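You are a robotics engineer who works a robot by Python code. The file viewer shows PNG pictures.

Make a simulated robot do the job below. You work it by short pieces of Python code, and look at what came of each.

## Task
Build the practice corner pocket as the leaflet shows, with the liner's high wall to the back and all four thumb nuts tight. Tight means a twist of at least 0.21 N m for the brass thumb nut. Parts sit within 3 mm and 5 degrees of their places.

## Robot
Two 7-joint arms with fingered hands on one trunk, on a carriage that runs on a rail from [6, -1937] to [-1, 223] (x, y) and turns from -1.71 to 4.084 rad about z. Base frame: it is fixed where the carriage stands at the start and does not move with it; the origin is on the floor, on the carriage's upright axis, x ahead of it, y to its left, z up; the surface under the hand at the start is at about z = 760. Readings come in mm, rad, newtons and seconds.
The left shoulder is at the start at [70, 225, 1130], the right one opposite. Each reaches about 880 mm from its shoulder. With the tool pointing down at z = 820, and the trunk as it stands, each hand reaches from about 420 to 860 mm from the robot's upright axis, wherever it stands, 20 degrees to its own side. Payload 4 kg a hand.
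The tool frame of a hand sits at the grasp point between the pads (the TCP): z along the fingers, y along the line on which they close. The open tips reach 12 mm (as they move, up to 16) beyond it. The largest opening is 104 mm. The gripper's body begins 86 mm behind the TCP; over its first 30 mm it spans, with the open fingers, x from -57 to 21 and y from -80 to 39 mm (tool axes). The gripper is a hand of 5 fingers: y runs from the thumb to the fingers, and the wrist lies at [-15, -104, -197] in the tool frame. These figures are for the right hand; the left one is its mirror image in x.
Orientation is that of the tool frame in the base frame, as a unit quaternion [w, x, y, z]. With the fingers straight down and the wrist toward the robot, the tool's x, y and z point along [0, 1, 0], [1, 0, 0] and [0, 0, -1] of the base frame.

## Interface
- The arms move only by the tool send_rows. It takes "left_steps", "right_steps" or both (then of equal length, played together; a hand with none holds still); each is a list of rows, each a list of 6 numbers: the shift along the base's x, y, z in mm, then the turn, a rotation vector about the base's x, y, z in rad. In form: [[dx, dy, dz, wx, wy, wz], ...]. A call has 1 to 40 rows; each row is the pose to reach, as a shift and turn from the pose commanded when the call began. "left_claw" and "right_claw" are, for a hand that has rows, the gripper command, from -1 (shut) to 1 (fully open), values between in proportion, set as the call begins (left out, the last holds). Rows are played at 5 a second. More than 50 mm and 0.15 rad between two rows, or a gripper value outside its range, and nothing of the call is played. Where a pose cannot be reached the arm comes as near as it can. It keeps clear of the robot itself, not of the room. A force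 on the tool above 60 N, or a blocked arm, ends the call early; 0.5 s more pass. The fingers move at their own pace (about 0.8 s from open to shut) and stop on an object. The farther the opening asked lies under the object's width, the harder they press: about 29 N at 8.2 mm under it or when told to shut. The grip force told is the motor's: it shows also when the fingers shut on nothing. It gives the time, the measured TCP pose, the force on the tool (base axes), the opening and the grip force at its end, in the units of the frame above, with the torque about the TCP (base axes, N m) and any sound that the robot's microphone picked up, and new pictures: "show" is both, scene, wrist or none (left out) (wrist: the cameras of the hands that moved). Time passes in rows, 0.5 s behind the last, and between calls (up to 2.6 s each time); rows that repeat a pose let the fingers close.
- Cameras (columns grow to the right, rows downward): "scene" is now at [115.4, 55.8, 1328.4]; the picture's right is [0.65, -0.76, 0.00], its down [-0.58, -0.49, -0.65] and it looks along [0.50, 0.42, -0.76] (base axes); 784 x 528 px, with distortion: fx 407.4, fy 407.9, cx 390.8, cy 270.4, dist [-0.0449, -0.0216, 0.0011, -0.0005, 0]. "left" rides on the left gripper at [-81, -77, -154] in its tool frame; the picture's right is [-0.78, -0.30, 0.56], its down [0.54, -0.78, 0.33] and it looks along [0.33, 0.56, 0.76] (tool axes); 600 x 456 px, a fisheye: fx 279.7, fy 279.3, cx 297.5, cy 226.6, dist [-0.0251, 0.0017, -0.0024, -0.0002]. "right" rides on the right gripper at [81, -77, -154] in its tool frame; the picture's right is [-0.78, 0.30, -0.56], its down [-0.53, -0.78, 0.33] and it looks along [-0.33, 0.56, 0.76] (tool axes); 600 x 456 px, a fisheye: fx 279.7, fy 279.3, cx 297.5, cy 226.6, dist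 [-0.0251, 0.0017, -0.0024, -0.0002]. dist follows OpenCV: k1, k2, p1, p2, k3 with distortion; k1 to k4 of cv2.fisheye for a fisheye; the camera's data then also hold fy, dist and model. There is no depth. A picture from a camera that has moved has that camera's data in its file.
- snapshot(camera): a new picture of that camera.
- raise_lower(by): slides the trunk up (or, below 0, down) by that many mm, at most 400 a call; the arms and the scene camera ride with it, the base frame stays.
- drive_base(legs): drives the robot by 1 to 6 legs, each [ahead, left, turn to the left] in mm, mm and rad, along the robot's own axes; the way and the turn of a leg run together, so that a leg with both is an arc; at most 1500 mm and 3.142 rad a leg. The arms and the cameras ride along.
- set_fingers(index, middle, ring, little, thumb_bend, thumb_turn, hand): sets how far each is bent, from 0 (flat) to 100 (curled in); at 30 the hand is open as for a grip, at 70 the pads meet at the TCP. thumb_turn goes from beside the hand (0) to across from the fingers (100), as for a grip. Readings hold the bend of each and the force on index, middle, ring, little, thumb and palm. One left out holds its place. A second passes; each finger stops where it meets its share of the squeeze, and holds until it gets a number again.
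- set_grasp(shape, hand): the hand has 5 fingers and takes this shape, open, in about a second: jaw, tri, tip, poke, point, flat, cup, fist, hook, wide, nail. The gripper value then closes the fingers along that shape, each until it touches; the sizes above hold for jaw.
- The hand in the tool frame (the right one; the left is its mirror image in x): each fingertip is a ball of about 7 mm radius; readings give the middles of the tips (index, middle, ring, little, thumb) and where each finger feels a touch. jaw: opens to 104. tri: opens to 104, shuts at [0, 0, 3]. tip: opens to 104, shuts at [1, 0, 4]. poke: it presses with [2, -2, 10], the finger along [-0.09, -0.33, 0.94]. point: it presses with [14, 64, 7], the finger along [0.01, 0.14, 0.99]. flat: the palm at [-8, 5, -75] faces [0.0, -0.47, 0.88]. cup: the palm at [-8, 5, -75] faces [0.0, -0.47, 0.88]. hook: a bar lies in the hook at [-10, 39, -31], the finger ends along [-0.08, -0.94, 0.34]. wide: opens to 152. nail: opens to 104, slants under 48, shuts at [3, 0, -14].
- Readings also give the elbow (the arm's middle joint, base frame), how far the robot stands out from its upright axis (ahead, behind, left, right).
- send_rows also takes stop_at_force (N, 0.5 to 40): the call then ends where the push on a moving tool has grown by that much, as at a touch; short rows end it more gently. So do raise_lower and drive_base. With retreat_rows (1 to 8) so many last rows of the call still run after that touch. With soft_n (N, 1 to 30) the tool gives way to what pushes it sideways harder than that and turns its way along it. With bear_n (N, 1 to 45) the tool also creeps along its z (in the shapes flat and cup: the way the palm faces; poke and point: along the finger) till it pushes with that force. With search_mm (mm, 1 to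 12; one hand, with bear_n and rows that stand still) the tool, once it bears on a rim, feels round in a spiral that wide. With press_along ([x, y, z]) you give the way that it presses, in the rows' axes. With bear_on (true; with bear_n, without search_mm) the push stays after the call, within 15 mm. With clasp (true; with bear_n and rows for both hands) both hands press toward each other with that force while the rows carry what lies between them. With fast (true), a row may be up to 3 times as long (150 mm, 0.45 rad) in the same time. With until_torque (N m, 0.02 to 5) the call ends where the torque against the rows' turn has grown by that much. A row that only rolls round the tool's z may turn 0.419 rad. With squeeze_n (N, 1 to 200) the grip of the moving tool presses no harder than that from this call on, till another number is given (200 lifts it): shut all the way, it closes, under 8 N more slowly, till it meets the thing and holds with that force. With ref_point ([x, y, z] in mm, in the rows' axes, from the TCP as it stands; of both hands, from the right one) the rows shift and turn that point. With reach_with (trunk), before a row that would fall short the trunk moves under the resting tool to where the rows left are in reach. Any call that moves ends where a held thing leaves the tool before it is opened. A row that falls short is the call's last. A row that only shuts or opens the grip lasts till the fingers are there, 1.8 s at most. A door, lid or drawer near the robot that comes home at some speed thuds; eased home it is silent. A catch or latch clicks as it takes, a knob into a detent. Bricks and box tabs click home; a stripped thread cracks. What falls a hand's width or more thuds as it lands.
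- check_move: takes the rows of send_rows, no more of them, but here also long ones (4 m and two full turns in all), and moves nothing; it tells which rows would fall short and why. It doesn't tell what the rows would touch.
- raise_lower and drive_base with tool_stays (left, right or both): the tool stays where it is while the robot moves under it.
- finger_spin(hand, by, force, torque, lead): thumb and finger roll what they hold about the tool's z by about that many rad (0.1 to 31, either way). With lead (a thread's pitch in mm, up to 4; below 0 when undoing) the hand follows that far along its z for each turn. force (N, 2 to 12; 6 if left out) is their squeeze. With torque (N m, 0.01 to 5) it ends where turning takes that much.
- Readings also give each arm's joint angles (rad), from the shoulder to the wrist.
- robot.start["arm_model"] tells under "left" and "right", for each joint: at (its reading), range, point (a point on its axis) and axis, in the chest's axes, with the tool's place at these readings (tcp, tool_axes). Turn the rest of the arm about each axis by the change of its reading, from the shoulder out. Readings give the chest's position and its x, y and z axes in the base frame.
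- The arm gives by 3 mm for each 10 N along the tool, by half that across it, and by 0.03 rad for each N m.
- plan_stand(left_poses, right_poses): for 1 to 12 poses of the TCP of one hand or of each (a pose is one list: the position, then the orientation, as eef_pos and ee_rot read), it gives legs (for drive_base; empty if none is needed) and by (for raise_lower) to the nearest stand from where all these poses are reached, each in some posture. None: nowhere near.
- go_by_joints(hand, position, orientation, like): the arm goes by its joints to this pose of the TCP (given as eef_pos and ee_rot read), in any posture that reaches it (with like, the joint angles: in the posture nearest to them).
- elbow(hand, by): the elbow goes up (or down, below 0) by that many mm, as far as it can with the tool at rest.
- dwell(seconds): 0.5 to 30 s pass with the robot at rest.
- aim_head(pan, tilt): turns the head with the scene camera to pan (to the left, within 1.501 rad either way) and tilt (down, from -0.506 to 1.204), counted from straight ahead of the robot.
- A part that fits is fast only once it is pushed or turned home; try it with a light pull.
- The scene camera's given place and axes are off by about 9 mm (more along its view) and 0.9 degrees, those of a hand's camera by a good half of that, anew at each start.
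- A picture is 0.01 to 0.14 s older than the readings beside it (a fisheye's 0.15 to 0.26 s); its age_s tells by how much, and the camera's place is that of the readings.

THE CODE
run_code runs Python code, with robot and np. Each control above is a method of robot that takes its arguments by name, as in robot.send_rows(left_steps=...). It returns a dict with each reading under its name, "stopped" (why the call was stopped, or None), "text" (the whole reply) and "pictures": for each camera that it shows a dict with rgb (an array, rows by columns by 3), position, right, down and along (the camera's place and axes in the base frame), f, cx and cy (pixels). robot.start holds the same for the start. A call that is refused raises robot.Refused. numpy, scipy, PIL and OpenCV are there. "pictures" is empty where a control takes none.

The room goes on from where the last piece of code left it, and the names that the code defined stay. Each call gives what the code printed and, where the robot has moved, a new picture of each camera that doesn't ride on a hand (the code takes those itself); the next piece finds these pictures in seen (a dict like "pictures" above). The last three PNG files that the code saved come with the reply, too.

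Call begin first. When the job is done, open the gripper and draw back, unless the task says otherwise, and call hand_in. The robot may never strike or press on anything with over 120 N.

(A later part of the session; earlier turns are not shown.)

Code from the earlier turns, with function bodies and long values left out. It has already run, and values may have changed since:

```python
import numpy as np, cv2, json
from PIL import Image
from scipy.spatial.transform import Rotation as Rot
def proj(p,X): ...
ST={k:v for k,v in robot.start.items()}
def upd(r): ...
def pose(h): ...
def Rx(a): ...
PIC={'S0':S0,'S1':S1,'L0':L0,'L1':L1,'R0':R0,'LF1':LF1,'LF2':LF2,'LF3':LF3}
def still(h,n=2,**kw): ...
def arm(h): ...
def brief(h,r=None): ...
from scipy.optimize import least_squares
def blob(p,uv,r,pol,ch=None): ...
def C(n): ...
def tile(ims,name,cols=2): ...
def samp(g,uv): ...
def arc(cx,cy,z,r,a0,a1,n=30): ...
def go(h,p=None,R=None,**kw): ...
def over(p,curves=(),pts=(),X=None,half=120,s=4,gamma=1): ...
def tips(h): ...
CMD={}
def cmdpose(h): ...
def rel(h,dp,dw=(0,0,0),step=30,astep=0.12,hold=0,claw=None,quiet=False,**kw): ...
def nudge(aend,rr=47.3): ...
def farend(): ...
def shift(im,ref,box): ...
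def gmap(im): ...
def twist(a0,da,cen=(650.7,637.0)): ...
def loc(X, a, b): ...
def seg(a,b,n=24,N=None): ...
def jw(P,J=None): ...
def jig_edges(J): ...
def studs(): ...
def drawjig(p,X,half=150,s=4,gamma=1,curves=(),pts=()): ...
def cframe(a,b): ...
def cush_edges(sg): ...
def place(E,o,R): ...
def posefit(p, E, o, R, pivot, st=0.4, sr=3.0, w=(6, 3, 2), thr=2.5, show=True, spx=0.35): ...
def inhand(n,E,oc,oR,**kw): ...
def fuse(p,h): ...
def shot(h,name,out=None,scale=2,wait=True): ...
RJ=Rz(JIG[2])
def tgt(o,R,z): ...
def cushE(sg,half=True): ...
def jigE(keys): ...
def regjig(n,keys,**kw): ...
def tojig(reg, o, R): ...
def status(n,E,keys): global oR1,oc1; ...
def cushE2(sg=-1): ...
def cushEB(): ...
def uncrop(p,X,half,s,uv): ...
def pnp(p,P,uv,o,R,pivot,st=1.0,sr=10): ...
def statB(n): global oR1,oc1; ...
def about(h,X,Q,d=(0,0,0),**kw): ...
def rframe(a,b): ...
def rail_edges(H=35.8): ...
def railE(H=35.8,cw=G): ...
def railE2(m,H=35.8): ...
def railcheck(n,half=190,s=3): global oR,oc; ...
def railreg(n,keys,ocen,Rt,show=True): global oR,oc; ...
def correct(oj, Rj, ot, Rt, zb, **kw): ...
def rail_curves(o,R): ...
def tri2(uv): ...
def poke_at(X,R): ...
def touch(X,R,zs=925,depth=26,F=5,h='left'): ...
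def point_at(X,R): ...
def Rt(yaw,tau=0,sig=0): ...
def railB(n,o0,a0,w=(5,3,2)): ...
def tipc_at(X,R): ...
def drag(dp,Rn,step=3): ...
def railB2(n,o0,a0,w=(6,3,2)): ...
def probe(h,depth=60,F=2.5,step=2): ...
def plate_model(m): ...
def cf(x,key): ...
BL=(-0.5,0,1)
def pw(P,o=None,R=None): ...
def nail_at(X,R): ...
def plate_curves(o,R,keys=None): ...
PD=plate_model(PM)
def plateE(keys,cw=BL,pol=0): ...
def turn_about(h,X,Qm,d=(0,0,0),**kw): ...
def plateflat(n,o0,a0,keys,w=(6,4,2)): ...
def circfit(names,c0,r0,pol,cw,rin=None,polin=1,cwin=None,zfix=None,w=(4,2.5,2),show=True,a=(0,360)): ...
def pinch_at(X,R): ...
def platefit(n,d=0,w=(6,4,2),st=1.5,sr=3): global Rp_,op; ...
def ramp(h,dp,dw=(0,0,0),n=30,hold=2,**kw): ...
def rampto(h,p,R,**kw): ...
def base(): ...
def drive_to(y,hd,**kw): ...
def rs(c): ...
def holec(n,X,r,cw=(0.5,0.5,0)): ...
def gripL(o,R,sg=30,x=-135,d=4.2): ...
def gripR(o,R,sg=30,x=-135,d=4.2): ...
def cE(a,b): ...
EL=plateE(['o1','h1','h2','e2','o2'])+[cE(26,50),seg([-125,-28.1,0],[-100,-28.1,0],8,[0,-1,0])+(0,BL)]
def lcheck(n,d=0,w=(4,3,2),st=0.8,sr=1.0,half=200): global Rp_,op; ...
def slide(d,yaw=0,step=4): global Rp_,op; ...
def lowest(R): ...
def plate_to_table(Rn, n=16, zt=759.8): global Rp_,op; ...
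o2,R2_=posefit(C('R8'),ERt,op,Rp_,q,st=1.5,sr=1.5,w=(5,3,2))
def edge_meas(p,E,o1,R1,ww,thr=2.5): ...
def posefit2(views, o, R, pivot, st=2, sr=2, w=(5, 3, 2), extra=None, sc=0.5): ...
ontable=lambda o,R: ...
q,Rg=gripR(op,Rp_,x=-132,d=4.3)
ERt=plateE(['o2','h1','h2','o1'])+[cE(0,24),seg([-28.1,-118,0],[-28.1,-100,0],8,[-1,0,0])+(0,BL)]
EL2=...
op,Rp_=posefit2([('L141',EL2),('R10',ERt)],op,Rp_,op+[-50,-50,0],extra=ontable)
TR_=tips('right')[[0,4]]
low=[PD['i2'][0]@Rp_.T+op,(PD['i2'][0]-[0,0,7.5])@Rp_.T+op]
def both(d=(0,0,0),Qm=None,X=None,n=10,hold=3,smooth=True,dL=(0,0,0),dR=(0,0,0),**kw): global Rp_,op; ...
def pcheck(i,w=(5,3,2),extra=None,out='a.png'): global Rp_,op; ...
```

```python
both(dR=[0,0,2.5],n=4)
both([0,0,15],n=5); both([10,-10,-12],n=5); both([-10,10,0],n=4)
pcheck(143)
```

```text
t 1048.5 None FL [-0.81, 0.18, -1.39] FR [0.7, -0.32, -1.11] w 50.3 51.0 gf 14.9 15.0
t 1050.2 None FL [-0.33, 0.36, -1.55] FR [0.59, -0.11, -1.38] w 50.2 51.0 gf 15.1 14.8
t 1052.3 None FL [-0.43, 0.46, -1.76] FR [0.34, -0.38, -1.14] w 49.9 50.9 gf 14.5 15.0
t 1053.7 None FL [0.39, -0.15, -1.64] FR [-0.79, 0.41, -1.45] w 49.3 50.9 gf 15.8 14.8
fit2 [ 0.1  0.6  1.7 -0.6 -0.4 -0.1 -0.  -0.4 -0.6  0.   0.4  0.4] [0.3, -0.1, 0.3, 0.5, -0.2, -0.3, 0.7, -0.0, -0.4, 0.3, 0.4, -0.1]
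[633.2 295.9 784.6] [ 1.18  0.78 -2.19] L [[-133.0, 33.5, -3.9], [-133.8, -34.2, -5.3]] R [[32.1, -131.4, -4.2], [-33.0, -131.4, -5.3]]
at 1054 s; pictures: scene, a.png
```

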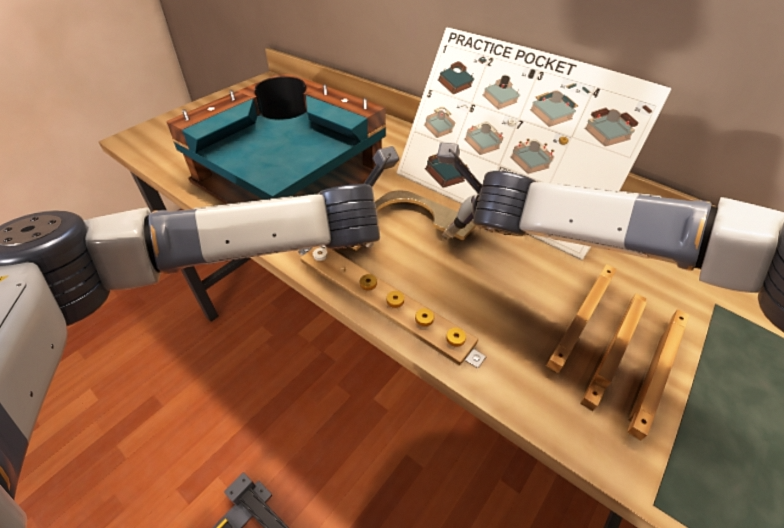

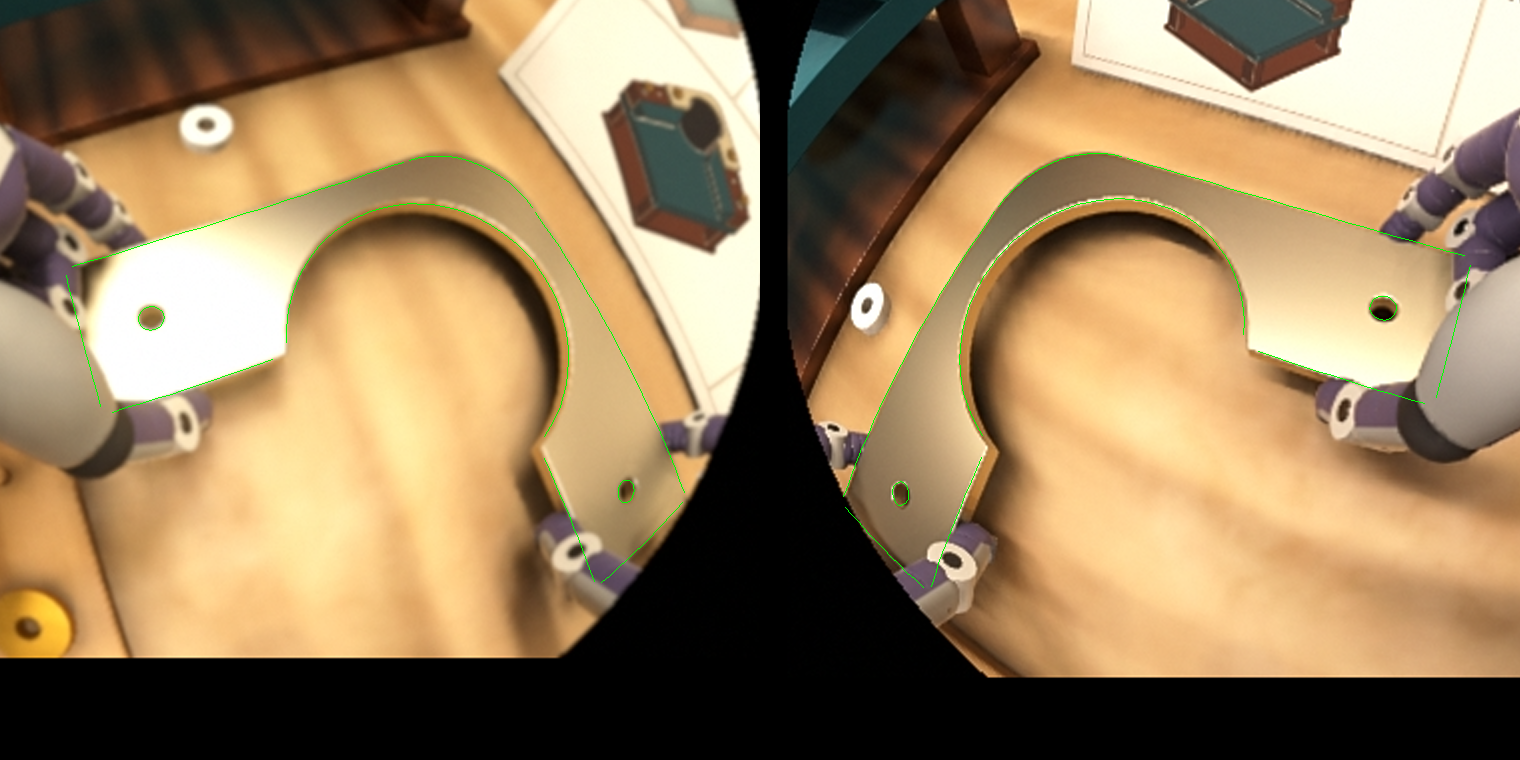

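```python
def holes_px(i):
    out=[]
    for n,v in (('L%d'%i,[-136,0,0]),('R%d'%i,[0,-136,0])):
        X=op+Rp_@np.array(v,float); u0=HP.get(n[0],proj(C(n),X)[0]); u=blob(PIC[n],u0,6.5,-1,1); HP[n[0]]=u; out.append(u.round(2).tolist())
    return out
HP={}
print(holes_px(143),holes_px(142),ST['left_touch'],ST['right_touch'])
both([0,0,15],n=5); both([10,-10,-15],n=5); both([-10,10,0],n=4)
shot('left','L144'); shot('right','R144',wait=False); print(holes_px(144),ST['left_touch'],ST['right_touch'])
tile([Image.fromarray(cv2.resize(np.asarray(PIC[n]['rgb'])[215:360,230:360],None,fx=4,fy=4,interpolation=cv2.INTER_CUBIC)) for n in ('L132','L142','L144')],'a.png',3)
```

```text
[[292.68, 285.1], [297.54, 272.23]] [[293.02, 285.59], [297.7, 272.09]] [[-0.1, 28.8, 4.0], None, None, None, [0.1, -28.6, 3.2]] [[0.2, 29.1, 4.1], None, None, None, [0.1, -27.6, 3.8]]
t 1056.1 None FL [-0.7, 1.57, -1.3] FR [1.04, -1.29, -0.92] w 49.8 50.9 gf 14.8 14.5
t 1057.9 None FL [-0.35, 0.69, -1.08] FR [0.12, 0.05, -1.02] w 49.7 50.9 gf 15.0 14.7
t 1059.4 None FL [-0.64, 0.9, -1.14] FR [1.15, -0.91, -2.04] w 49.8 50.9 gf 14.9 15.2
[[292.82, 285.16], [297.93, 272.38]] [[-0.2, 29.6, 3.9], None, None, None, [0.1, -28.9, 3.7]] [[0.5, 28.8, 3.6], None, None, None, [-0.1, -27.8, 2.9]]
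at 1060 s; pictures: scene, a.png
```

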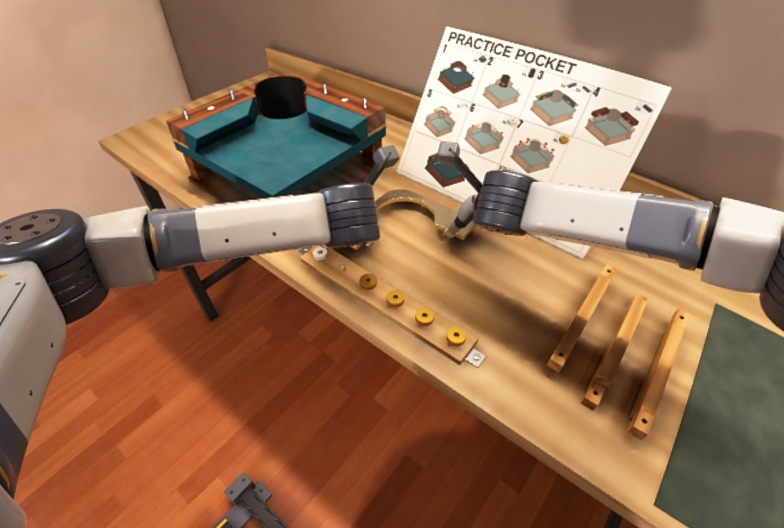

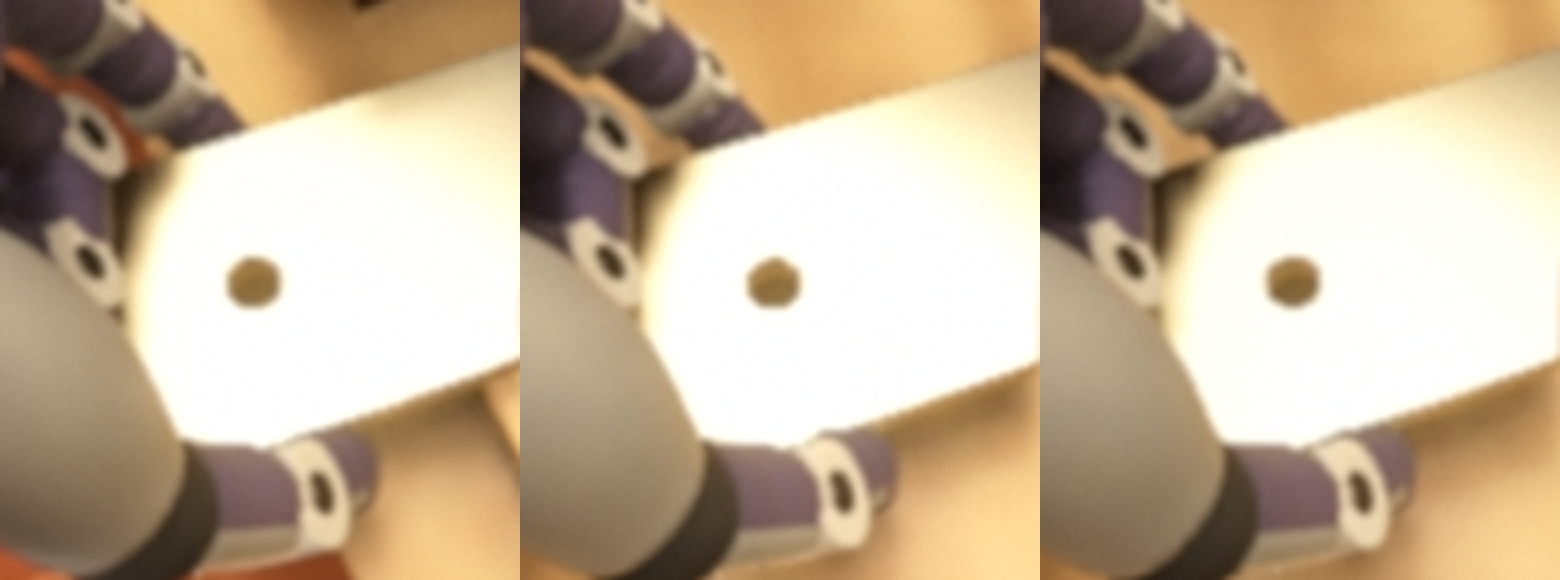

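```python
def ride(fn):
    global op,Rp_
    a=(pose('left')[0]+pose('right')[0])/2; r=upd(fn()); CMD['left']=pose('left'); CMD['right']=pose('right'); op=op+(pose('left')[0]+pose('right')[0])/2-a
    print('t',ST['time'],r['stopped'],base(),op.round(1),'F',ST['left_force'],ST['right_force'],'w',ST['left_grip_width'],ST['right_grip_width']); return r
ride(lambda:robot.raise_lower(by=50,stop_at_force=10))
shot('left','L145'); shot('right','R145',wait=False); print(holes_px(145))
assert ST['left_grip_width']>48 and ST['right_grip_width']>48
ride(lambda:robot.raise_lower(by=122,stop_at_force=10))
both([52,0,0],n=16)
pcheck(146,w=(8,5,3,2)); print(holes_px(146)); arm('left'); arm('right')
```

```text
t 1063.6 None [  -0.8   -170.7      0.591] [633.7 295.3 834.4] F [-0.9, 1.2, -1.4] [-0.3, -1.0, -0.7] w 50.3 50.9
[[293.04, 284.36], [298.48, 269.29]]
t 1072.5 None [  -0.8   -170.7      0.591] [633.1 296.  955.9] F [-0.8, 0.1, -1.6] [0.6, -0.7, -1.1] w 50.3 50.9
t 1076.4 None FL [-0.88, 0.27, -1.3] FR [0.7, -0.47, -1.71] w 50.4 50.9 gf 14.8 14.7
fit2 [-0.1 -0.4  0.7  1.  -0.4  0.1  0.5  0.1  0.6 -0.4 -0.  -0.7] [0.0, -0.3, -0.0, 0.5, -0.4, -0.2, -0.2, -0.3, -0.9, -0.3, -0.1, 0.0]
[684.9 295.7 957.9] [ 1.24  0.35 -1.18] L [[-134.4, 33.5, -5.5], [-134.9, -34.0, -5.4]] R [[32.8, -131.5, -2.6], [-32.8, -132.3, -4.0]]
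[[292.57, 283.31], [298.85, 269.01]]
  elbow [145.1, 313.6, 1155.6] q [1.36, 0.344, -1.562, 1.395, 0.581, -1.435, 2.346] chest [0.7, -170.9, 1224.2]
  elbow [517.2, -254.9, 1206.7] q [1.543, 0.456, -1.838, 1.3, -2.325, 0.857, -1.148] chest [0.7, -170.9, 1224.2]
at 1077 s; pictures: scene, a.png
```

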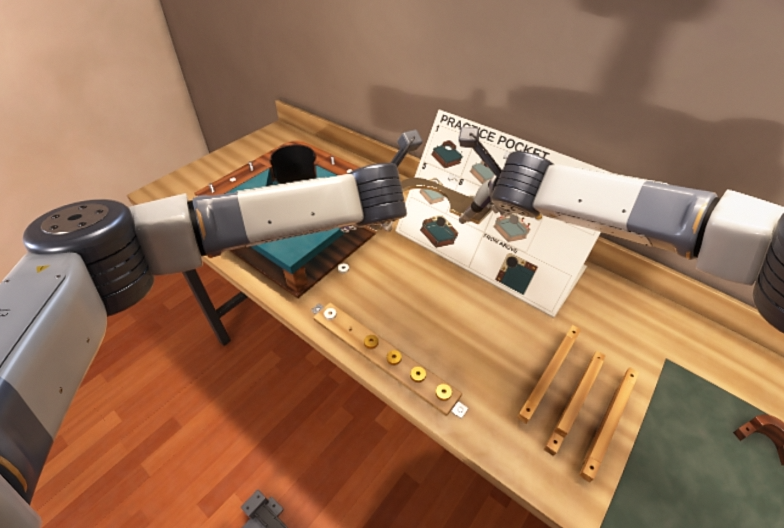

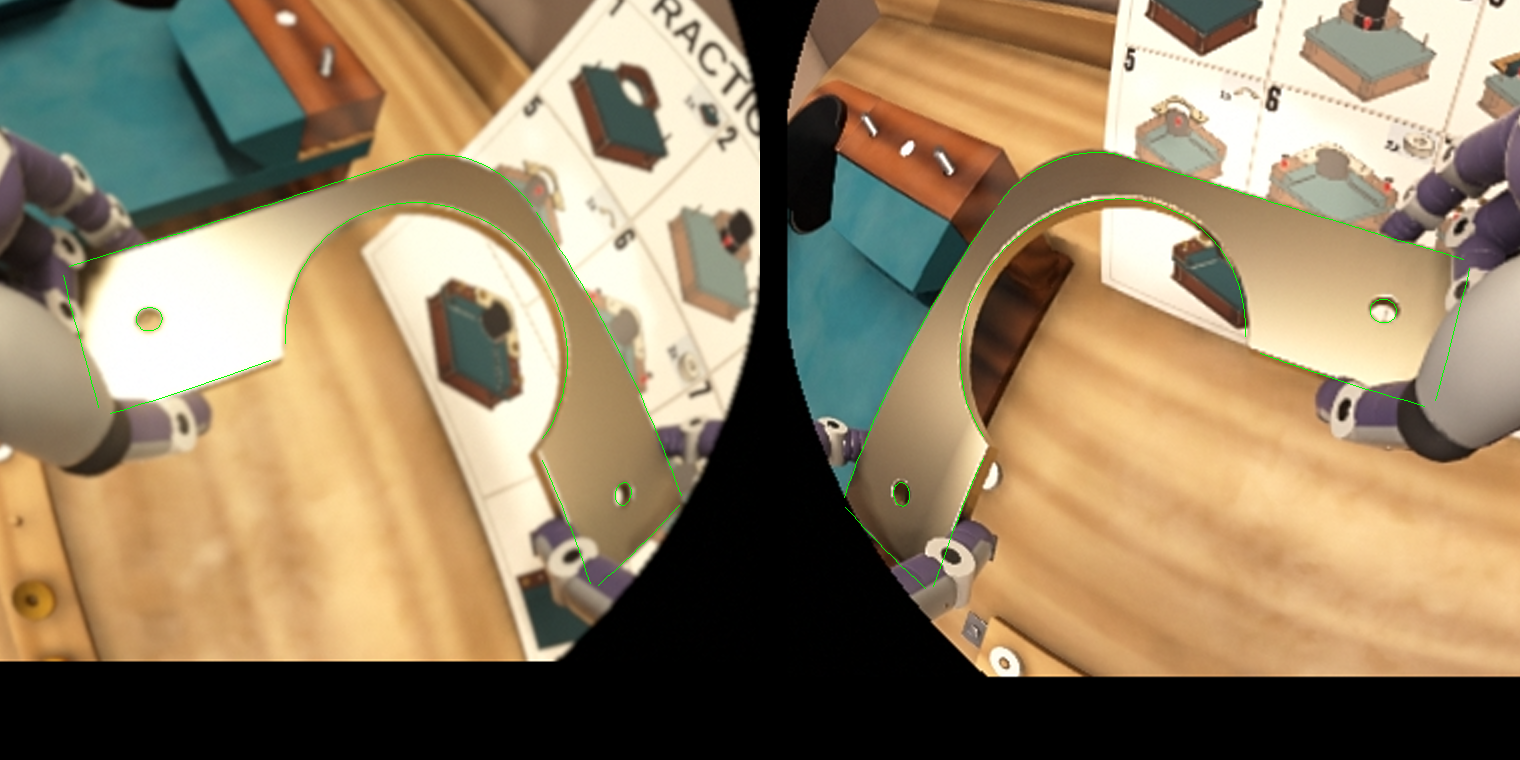

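```python
def legy(d): h0=base()[2]; return [[float(d*np.sin(h0)),float(d*np.cos(h0)),0]]
ride(lambda:robot.drive_base(legs=legy(335),stop_at_force=10))
pcheck(147,w=(6,4,2))
S=studs()
tile([over(C(n),[np.array([q_,q_-[0,0,19]]) for q_ in S]+plate_curves(op,Rp_,['h1','h2']),X=X,half=90,s=4) for n,X in (('L147',S[1]+[0,-20,10]),('R147',S[2]+[0,-10,10]))],'b.png',2)
```

```text
t 1084.3 None [  1.1   156.1     0.589] [682.7 624.  958.5] F [-0.6, 0.9, -0.6] [0.7, -0.5, -0.7] w 50.3 50.7
fit2 [ 0.8  0.2  0.  -0.4  0.5 -0.1 -0.4 -0.2 -0.5  0.3  0.2  0.5] [0.2, -0.3, 0.2, 0.1, 0.0, -1.5, 1.2, -0.2, -0.4, 0.2, 0.6, 0.2]
[683.6 624.1 957.7] [ 1.14  0.87 -1.55] L [[-133.8, 33.6, -6.2], [-133.9, -33.5, -6.1]] R [[31.1, -131.6, -2.2], [-34.8, -131.5, -3.1]]
at 1085 s; pictures: scene, a.png, b.png
```

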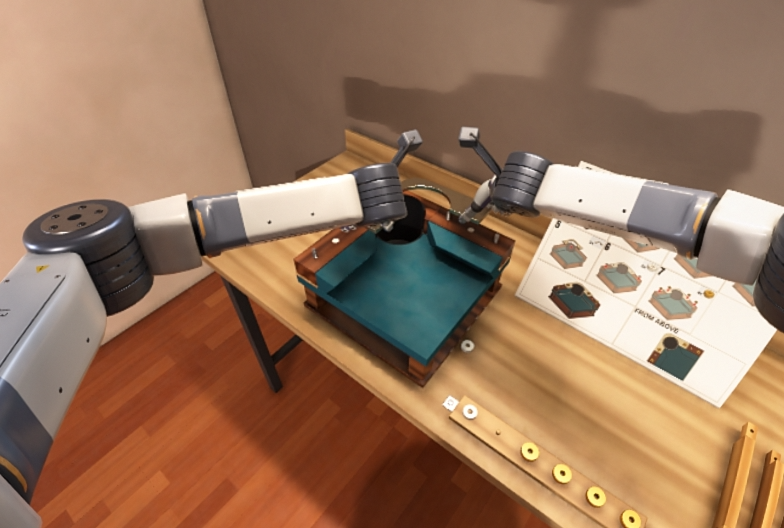

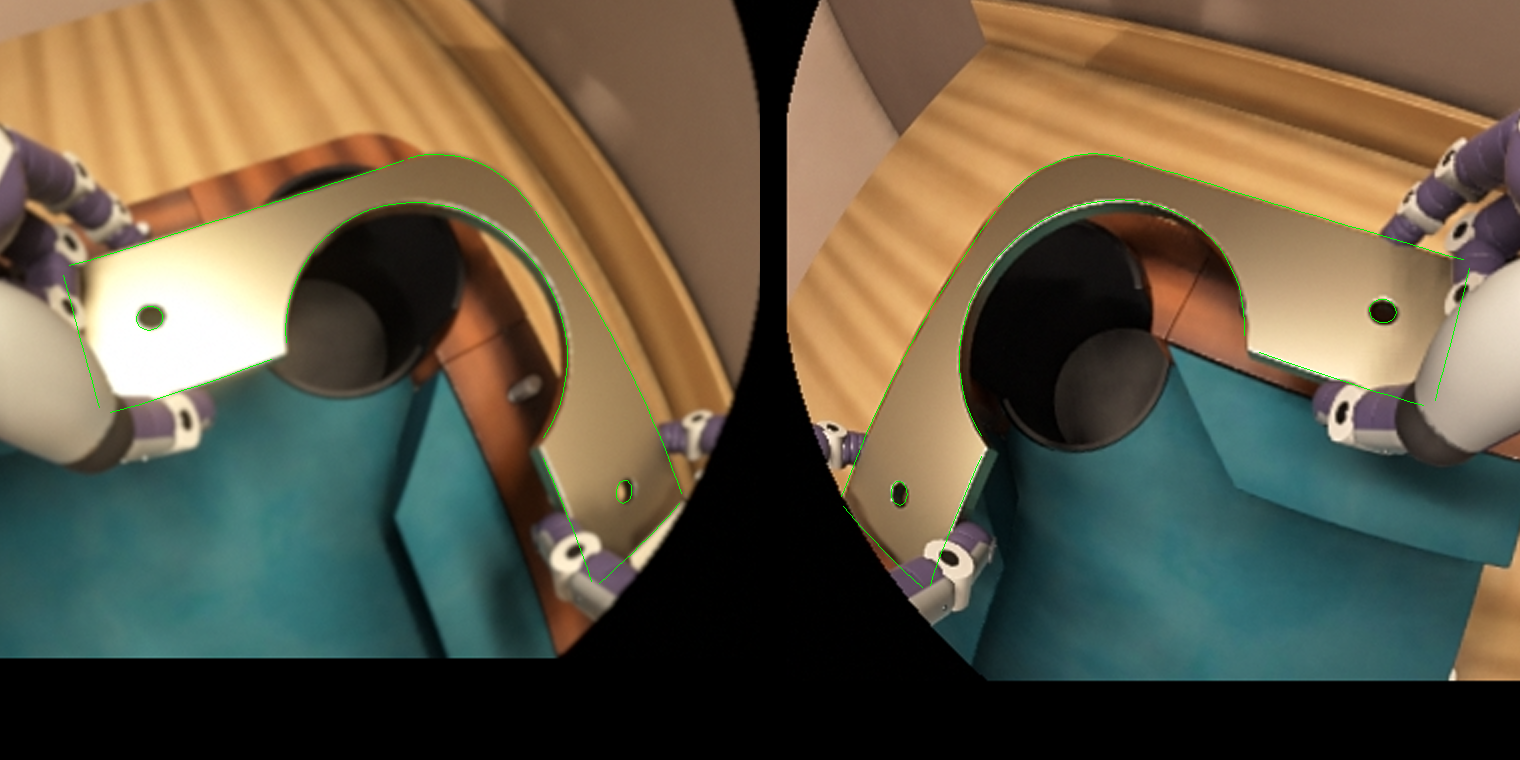

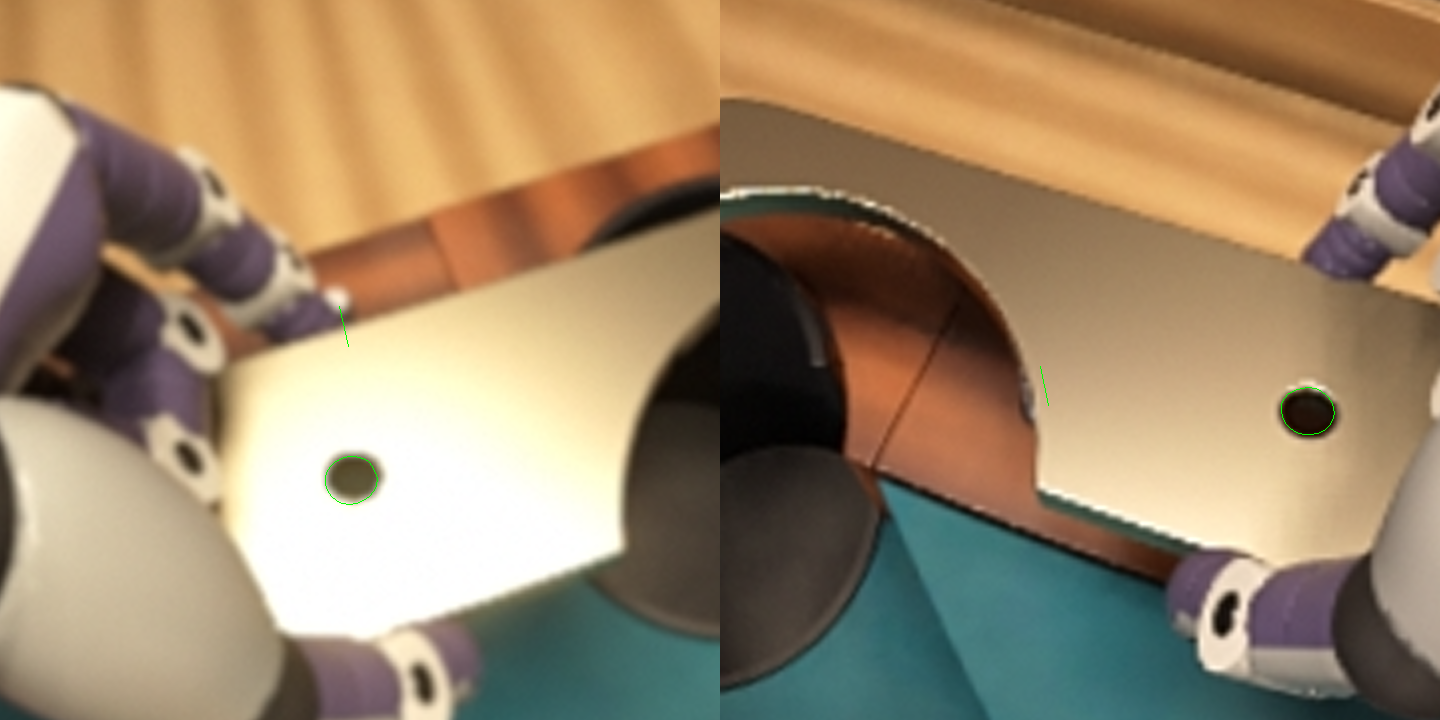

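```python
def studov(n,i,half=22,s=10):
    q_=S[i]; cv=[arc(q_[0],q_[1],900.5,4,0,360,24)[0],arc(q_[0],q_[1],919.5,4,0,360,24)[0]]
    return over(C(n),cv,X=q_-[0,0,8],half=half,s=s)
tile([studov('L130',3),studov('L130',0),studov('R2',3),studov('R146',3),studov('R146',2),studov('L147',2)],'a.png',3)
```

```text
at 1085 s; pictures: a.png
```

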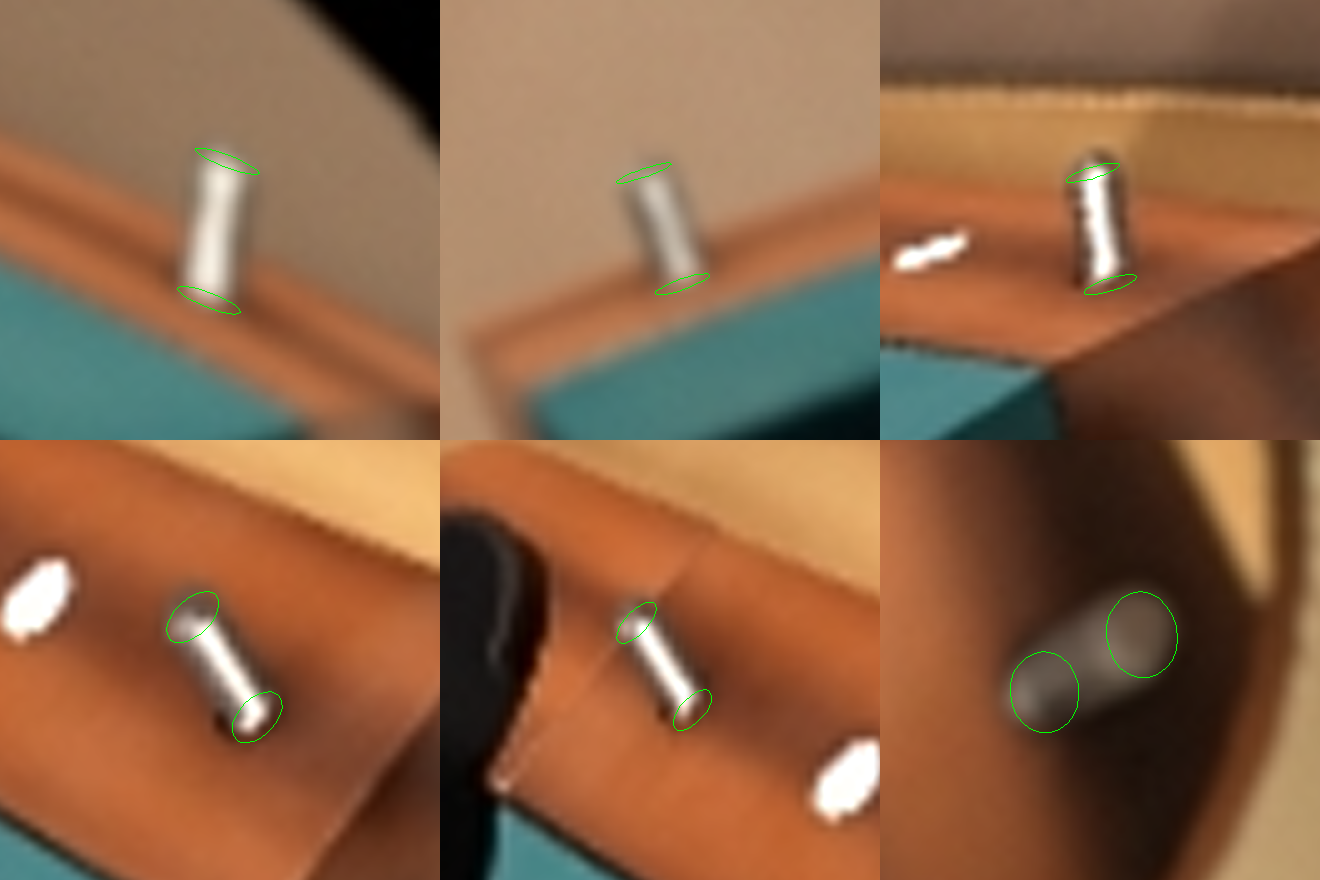

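```python
ride(lambda:robot.drive_base(legs=legy(57),stop_at_force=10))
pcheck(148,w=(6,4,2))
def align(zb,off=(0,0),n=8,**kw):
    tg=jw(np.array([-68+off[0],-68+off[1],zb+7.7])); X=op+Rp_@np.array([-68,-68,0.])
    return both(tg-X,RJ@Rp_.T,X,n=n,**kw)
def holes(): return np.round([op+Rp_@np.array([-136,0,-7.7])-S[1]*[1,1,0],op+Rp_@np.array([0,-136,-7.7])-S[2]*[1,1,0]],1).tolist()
align(933,n=12)
pcheck(149,w=(6,4,2)); print(holes())
```

```text
t 1087.2 None [  2.6   217.1     0.588] [682.6 680.7 956.7] F [0.3, 0.9, -1.2] [0.1, 0.3, -1.1] w 50.2 50.7
fit2 [ 0.3 -0.4 -0.1 -0.8  0.6 -0.1 -0.  -0.5 -0.1  0.   0.5  0.1] [0.3, -0.1, -0.1, 0.4, -0.4, 0.3, 0.6, 0.2, -0.3, 0.3, 0.7, -0.3]
[682.9 680.2 955.5] [ 0.99  1.44 -2.35] L [[-134.5, 34.2, -5.0], [-134.2, -32.9, -5.8]] R [[31.7, -131.6, -3.3], [-34.2, -131.5, -5.2]]
t 1091.1 None FL [-0.05, 0.03, -1.32] FR [0.32, -0.18, -1.41] w 50.2 50.6 gf 14.7 15.7
fit2 [-0.5  0.3  0.3 -0.  -0.1  0.1 -0.3 -0.2 -0.1  0.3  0.2  0.1] [0.5, 0.0, 0.2, 0.5, -0.3, -0.1, 0.6, -0.2, -0.6, 0.2, 0.6, -0.2]
[692.7 682.4 941.1] [ 1.21 -0.13 -0.05] L [[-132.3, 33.3, -5.2], [-133.7, -34.8, -6.9]] R [[32.3, -131.2, -2.3], [-32.6, -131.9, -3.4]]
[[-0.6, 0.2, 933.1], [-0.3, 0.4, 933.5]]
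at 1092 s; pictures: scene, a.png
```

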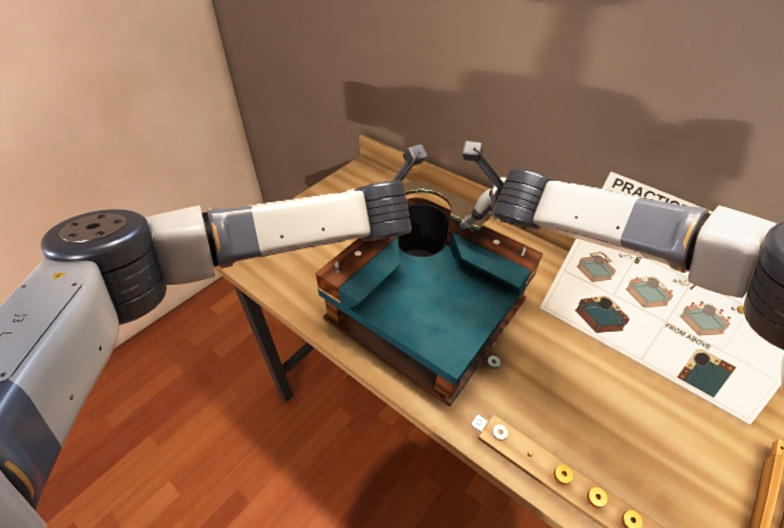

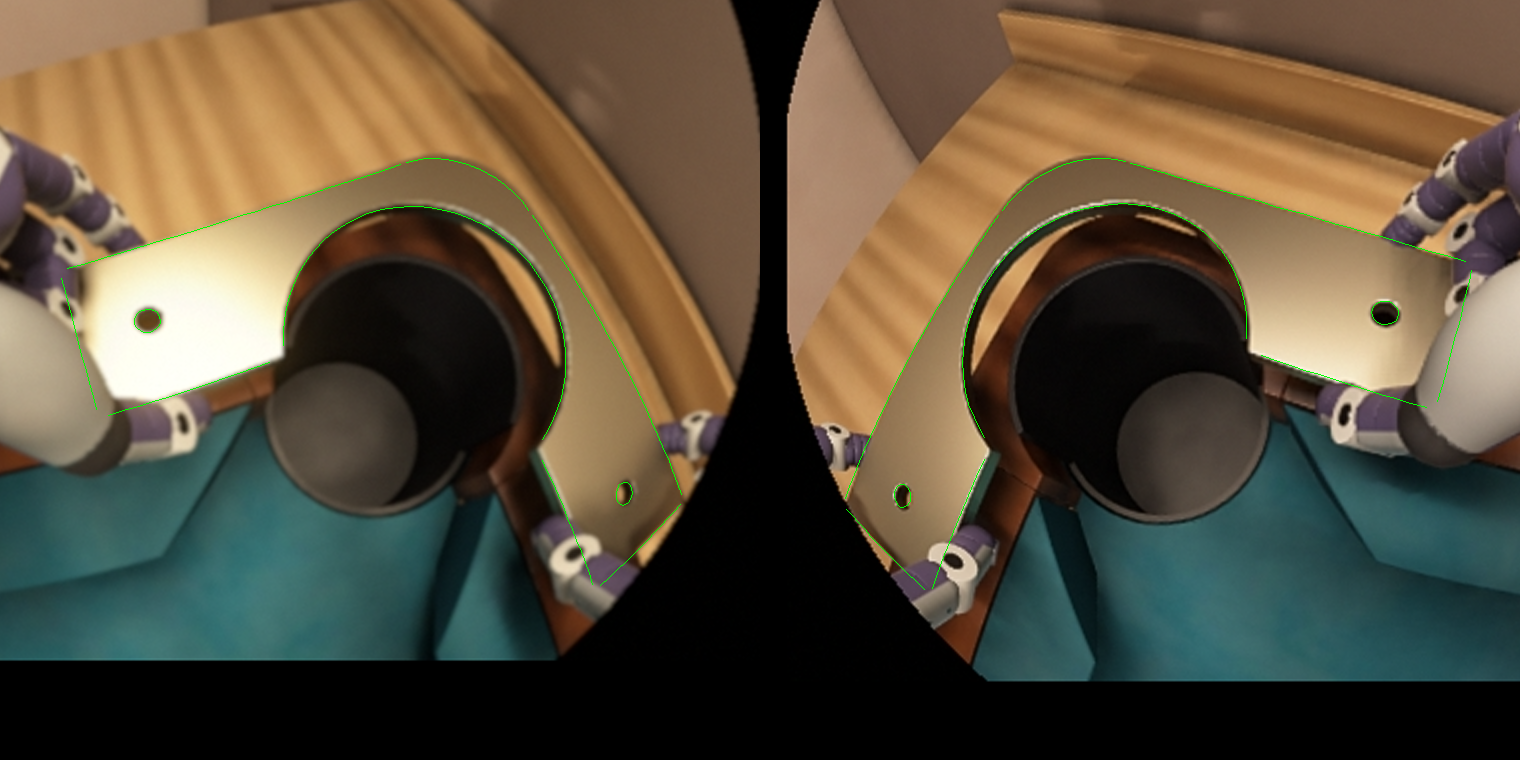

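```python
import inspect
print(holes())
r=both([0,0,-8],n=5,smooth=False,hold=2)
pcheck(150); print(holes())
```

```text
[[-0.6, 0.2, 933.1], [-0.3, 0.4, 933.5]]
t 1093.3 None FL [0.46, -0.29, -1.39] FR [0.09, 0.32, -2.02] w 50.2 50.7 gf 14.6 14.8
fit2 [ 0.2  0.2 -0.6  0.3  0.5 -0.2  0.4 -0.3  0.3 -0.4  0.3 -0.3] [0.3, 0.0, 0.0, 0.5, -0.4, 0.6, 0.3, -0.3, -0.6, 0.1, 0.7, -0.6]
[693.1 682.5 932.3] [1.01 0.32 0.26] L [[-133.6, 33.9, -5.2], [-134.7, -34.2, -6.6]] R [[32.2, -131.1, -2.8], [-32.6, -132.0, -4.2]]
[[-0.2, 0.7, 925.4], [-0.4, 0.5, 924.0]]
at 1094 s; pictures: scene, a.png
```

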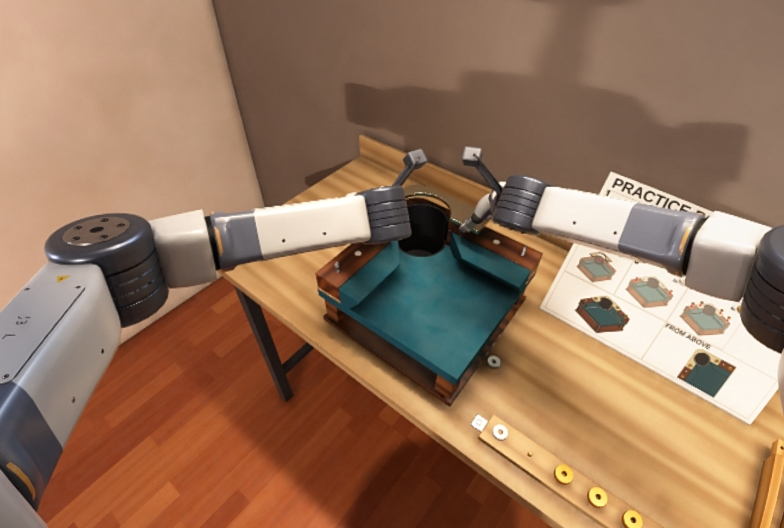

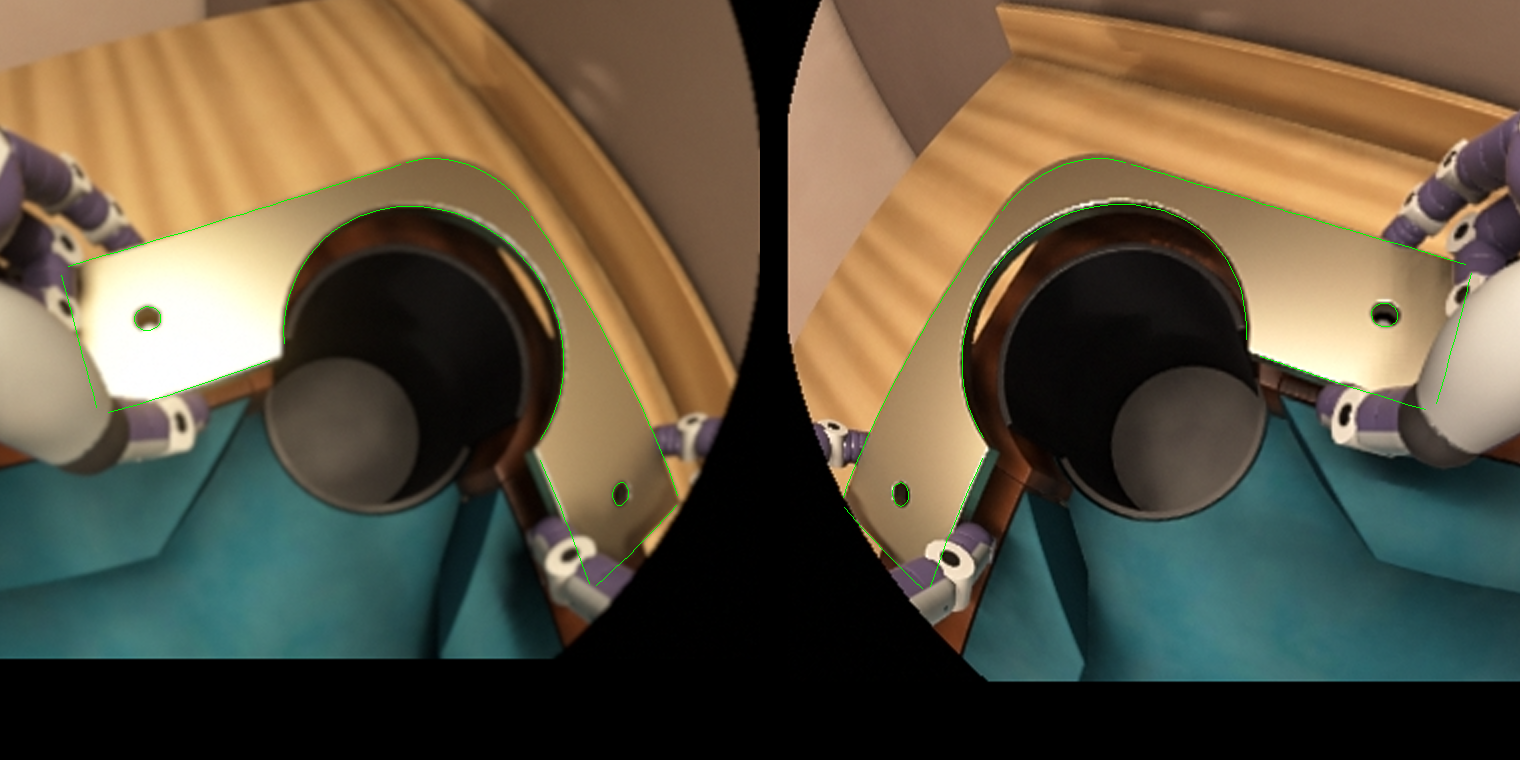

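```python
r=both([0.2,-0.4,-8],n=8,smooth=False,hold=2,stop_at_force=3)
print(r['text'][:1500])
pcheck(151); print(holes())
```

```text
t 1096.1 None FL [-0.67, 0.1, -1.58] FR [-0.39, 0.2, -1.63] w 50.2 50.7 gf 15.2 15.0
time: 1096.1
left_eef_pos: [556.6, 678.6, 922.2]
left_ee_rot: [0.271, -0.006, 0.962, 0.019]
left_force: [1.2, 0.4, -1.4]
left_mean force: [-0.67, 0.1, -1.58]
left_ft_torque: [-0.05, -0.03, 0.04]
left_grip_width: 50.2
left_gripper_force: 15.2
left_shape: tip
left_bend: [50.0, 100.0, 100.0, 100.0, 51.0, 100.0]
left_finger forces: [14.4, 0.1, 0.0, 0.1, 14.3, 0.0]
left_fingertips: [[-0.7, 33.7, 4.2], [9.2, -2.9, -58.8], [25.0, -4.4, -65.9], [37.7, -4.7, -70.9], [0.2, -34.4, 3.0]]
left_touch: [[0.6, 29.1, 3.4], -, -, -, [0.3, -29.0, 3.0]]
left_joint angles: [1.3, 0.302, -1.592, 1.323, 0.48, -1.382, 2.388]
left_elbow: [152.2, 689.7, 1134.2]
right_eef_pos: [694.6, 548.7, 924.6]
right_ee_rot: [-0.184, 0.669, 0.69, 0.206]
right_force: [-0.4, -1.1, -1.4]
right_mean force: [-0.39, 0.2, -1.63]
right_ft_torque: [0.0, 0.01, -0.04]
right_grip_width: 50.7
right_gripper_force: 15.0
right_shape: tip
right_bend: [49.0, 100.0, 100.0, 100.0, 51.0, 100.0]
right_finger forces: [14.7, 0.0, 0.0, 0.1, 14.9, 0.0]
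right_fingertips: [[0.5, 32.3, 4.3], [-8.3, -1.2, -58.4], [-25.4, -4.2, -66.3], [-37.2, -6.3, -70.4], [0.6, -32.5, 2.6]]
right_touch: [[0.2, 28.8, 3.7], -, -, -, [0.3, -27.5, 3.3]]
right_joint angles: [1.461, 0.443, -1.84, 1.234, -2.436, 0.763, -1.082]
right_elbow: [514.4, 133.9, 1181.8]
left joints allow a turn about the tool's z of: [3.665, -1.571]
right joints allow a turn about the tool's z of: [1.222, -1.92]
trunk travel left (down, up): [-718.0, 222.0]
robot x, y, heading: [2.6, 217.2, 0
fit2 [-0.3  0.   0.2  0.3 -0.2  0.5 -0.2 -0.4 -0.   0.2  0.4 -0. ] [0.3, -0.4, 0.2, 0.6, -0.1, 0.2, 0.5, -0.4, -0.8, 0.1, 0.6, -0.4]
[692.5 682.6 925. ] [1.54 0.12 0.53] L [[-133.1, 33.4, -5.7], [-134.7, -34.7, -6.7]] R [[30.9, -131.4, -1.2], [-33.9, -131.8, -2.3]]
[[-0.8, -0.4, 917.6], [0.2, 0.7, 916.0]]
at 1097 s; pictures: scene, a.png
```

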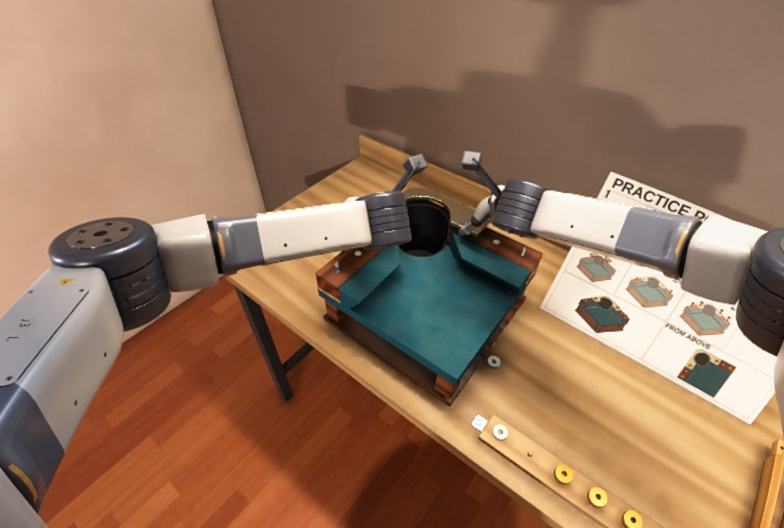

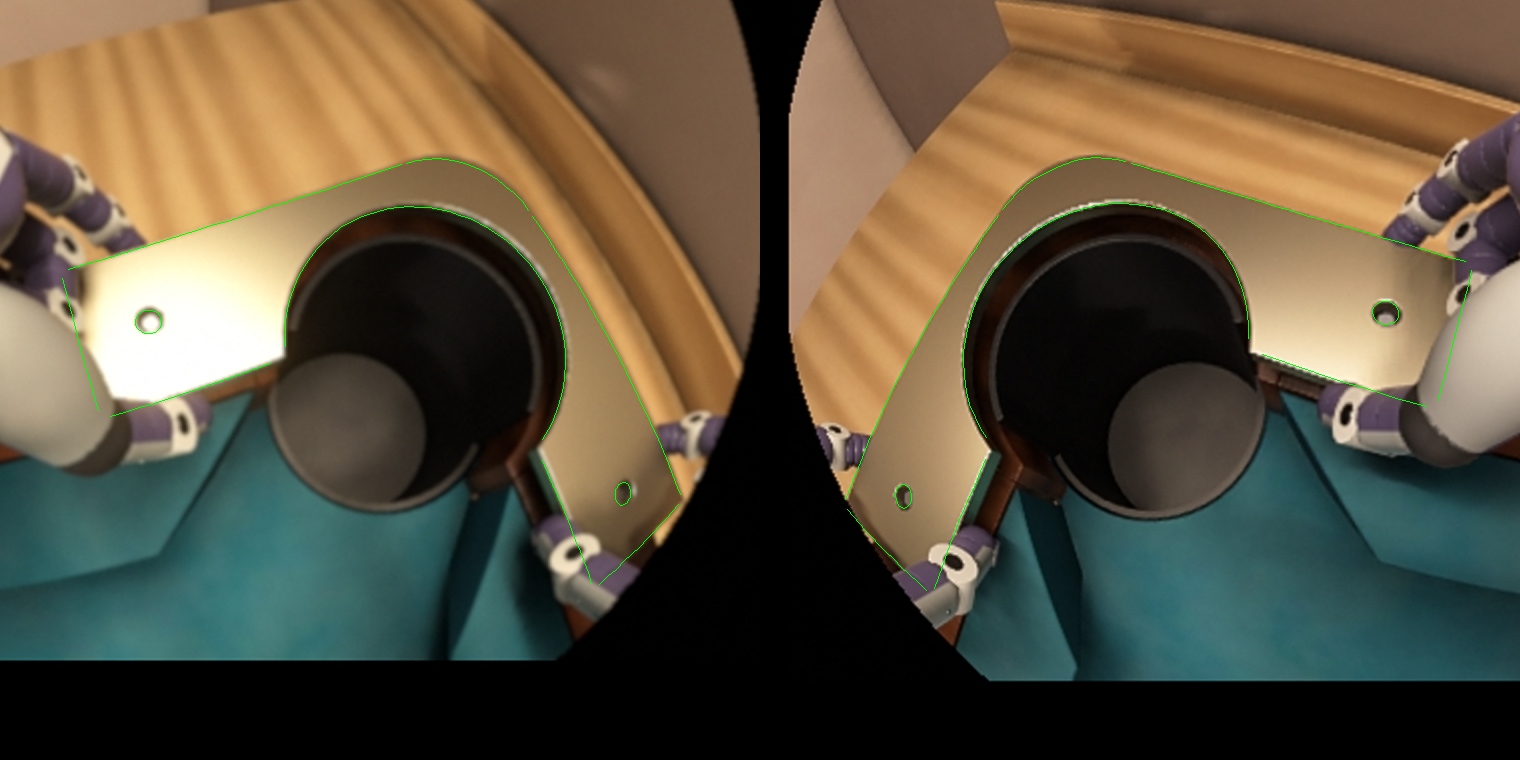

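```python
r=both([0,0,-12],n=12,smooth=False,hold=2,stop_at_force=3)
print(pose('left')[0],pose('right')[0])
if r['stopped']: op=op+[0,0,pose('left')[0][2]-922.2]
pcheck(152); print(holes())
```

```text
t 1099.3 stopped in row 10 (left hand): the force on the tool changed by as much as was asked; the commanded pose now lies on the row's line, as far along as the tool got FL [0.08, -0.12, -1.27] FR [-0.43, -0.13, -1.21] w 50.1 50.5 gf 15.4 14.5
[555.8 678.3 914.6] [695.3 548.6 915.8]
fit2 [ 0.  -0.5 -0.1 -0.2 -0.1 -0.5  0.3 -0.2 -0.  -0.3  0.2  0. ] [0.3, -0.6, -0.3, 0.4, -0.5, -0.1, 0.1, -0.2, -0.6, 0.5, 0.4, -0.3]
[693.  681.6 917.1] [1.02 0.01 0.28] L [[-134.5, 33.0, -4.8], [-135.5, -35.1, -6.0]] R [[32.5, -130.3, -2.7], [-32.3, -131.2, -3.7]]
[[-0.3, -0.2, 909.5], [-0.5, -0.4, 908.7]]
at 1100 s; pictures: scene, a.png
```

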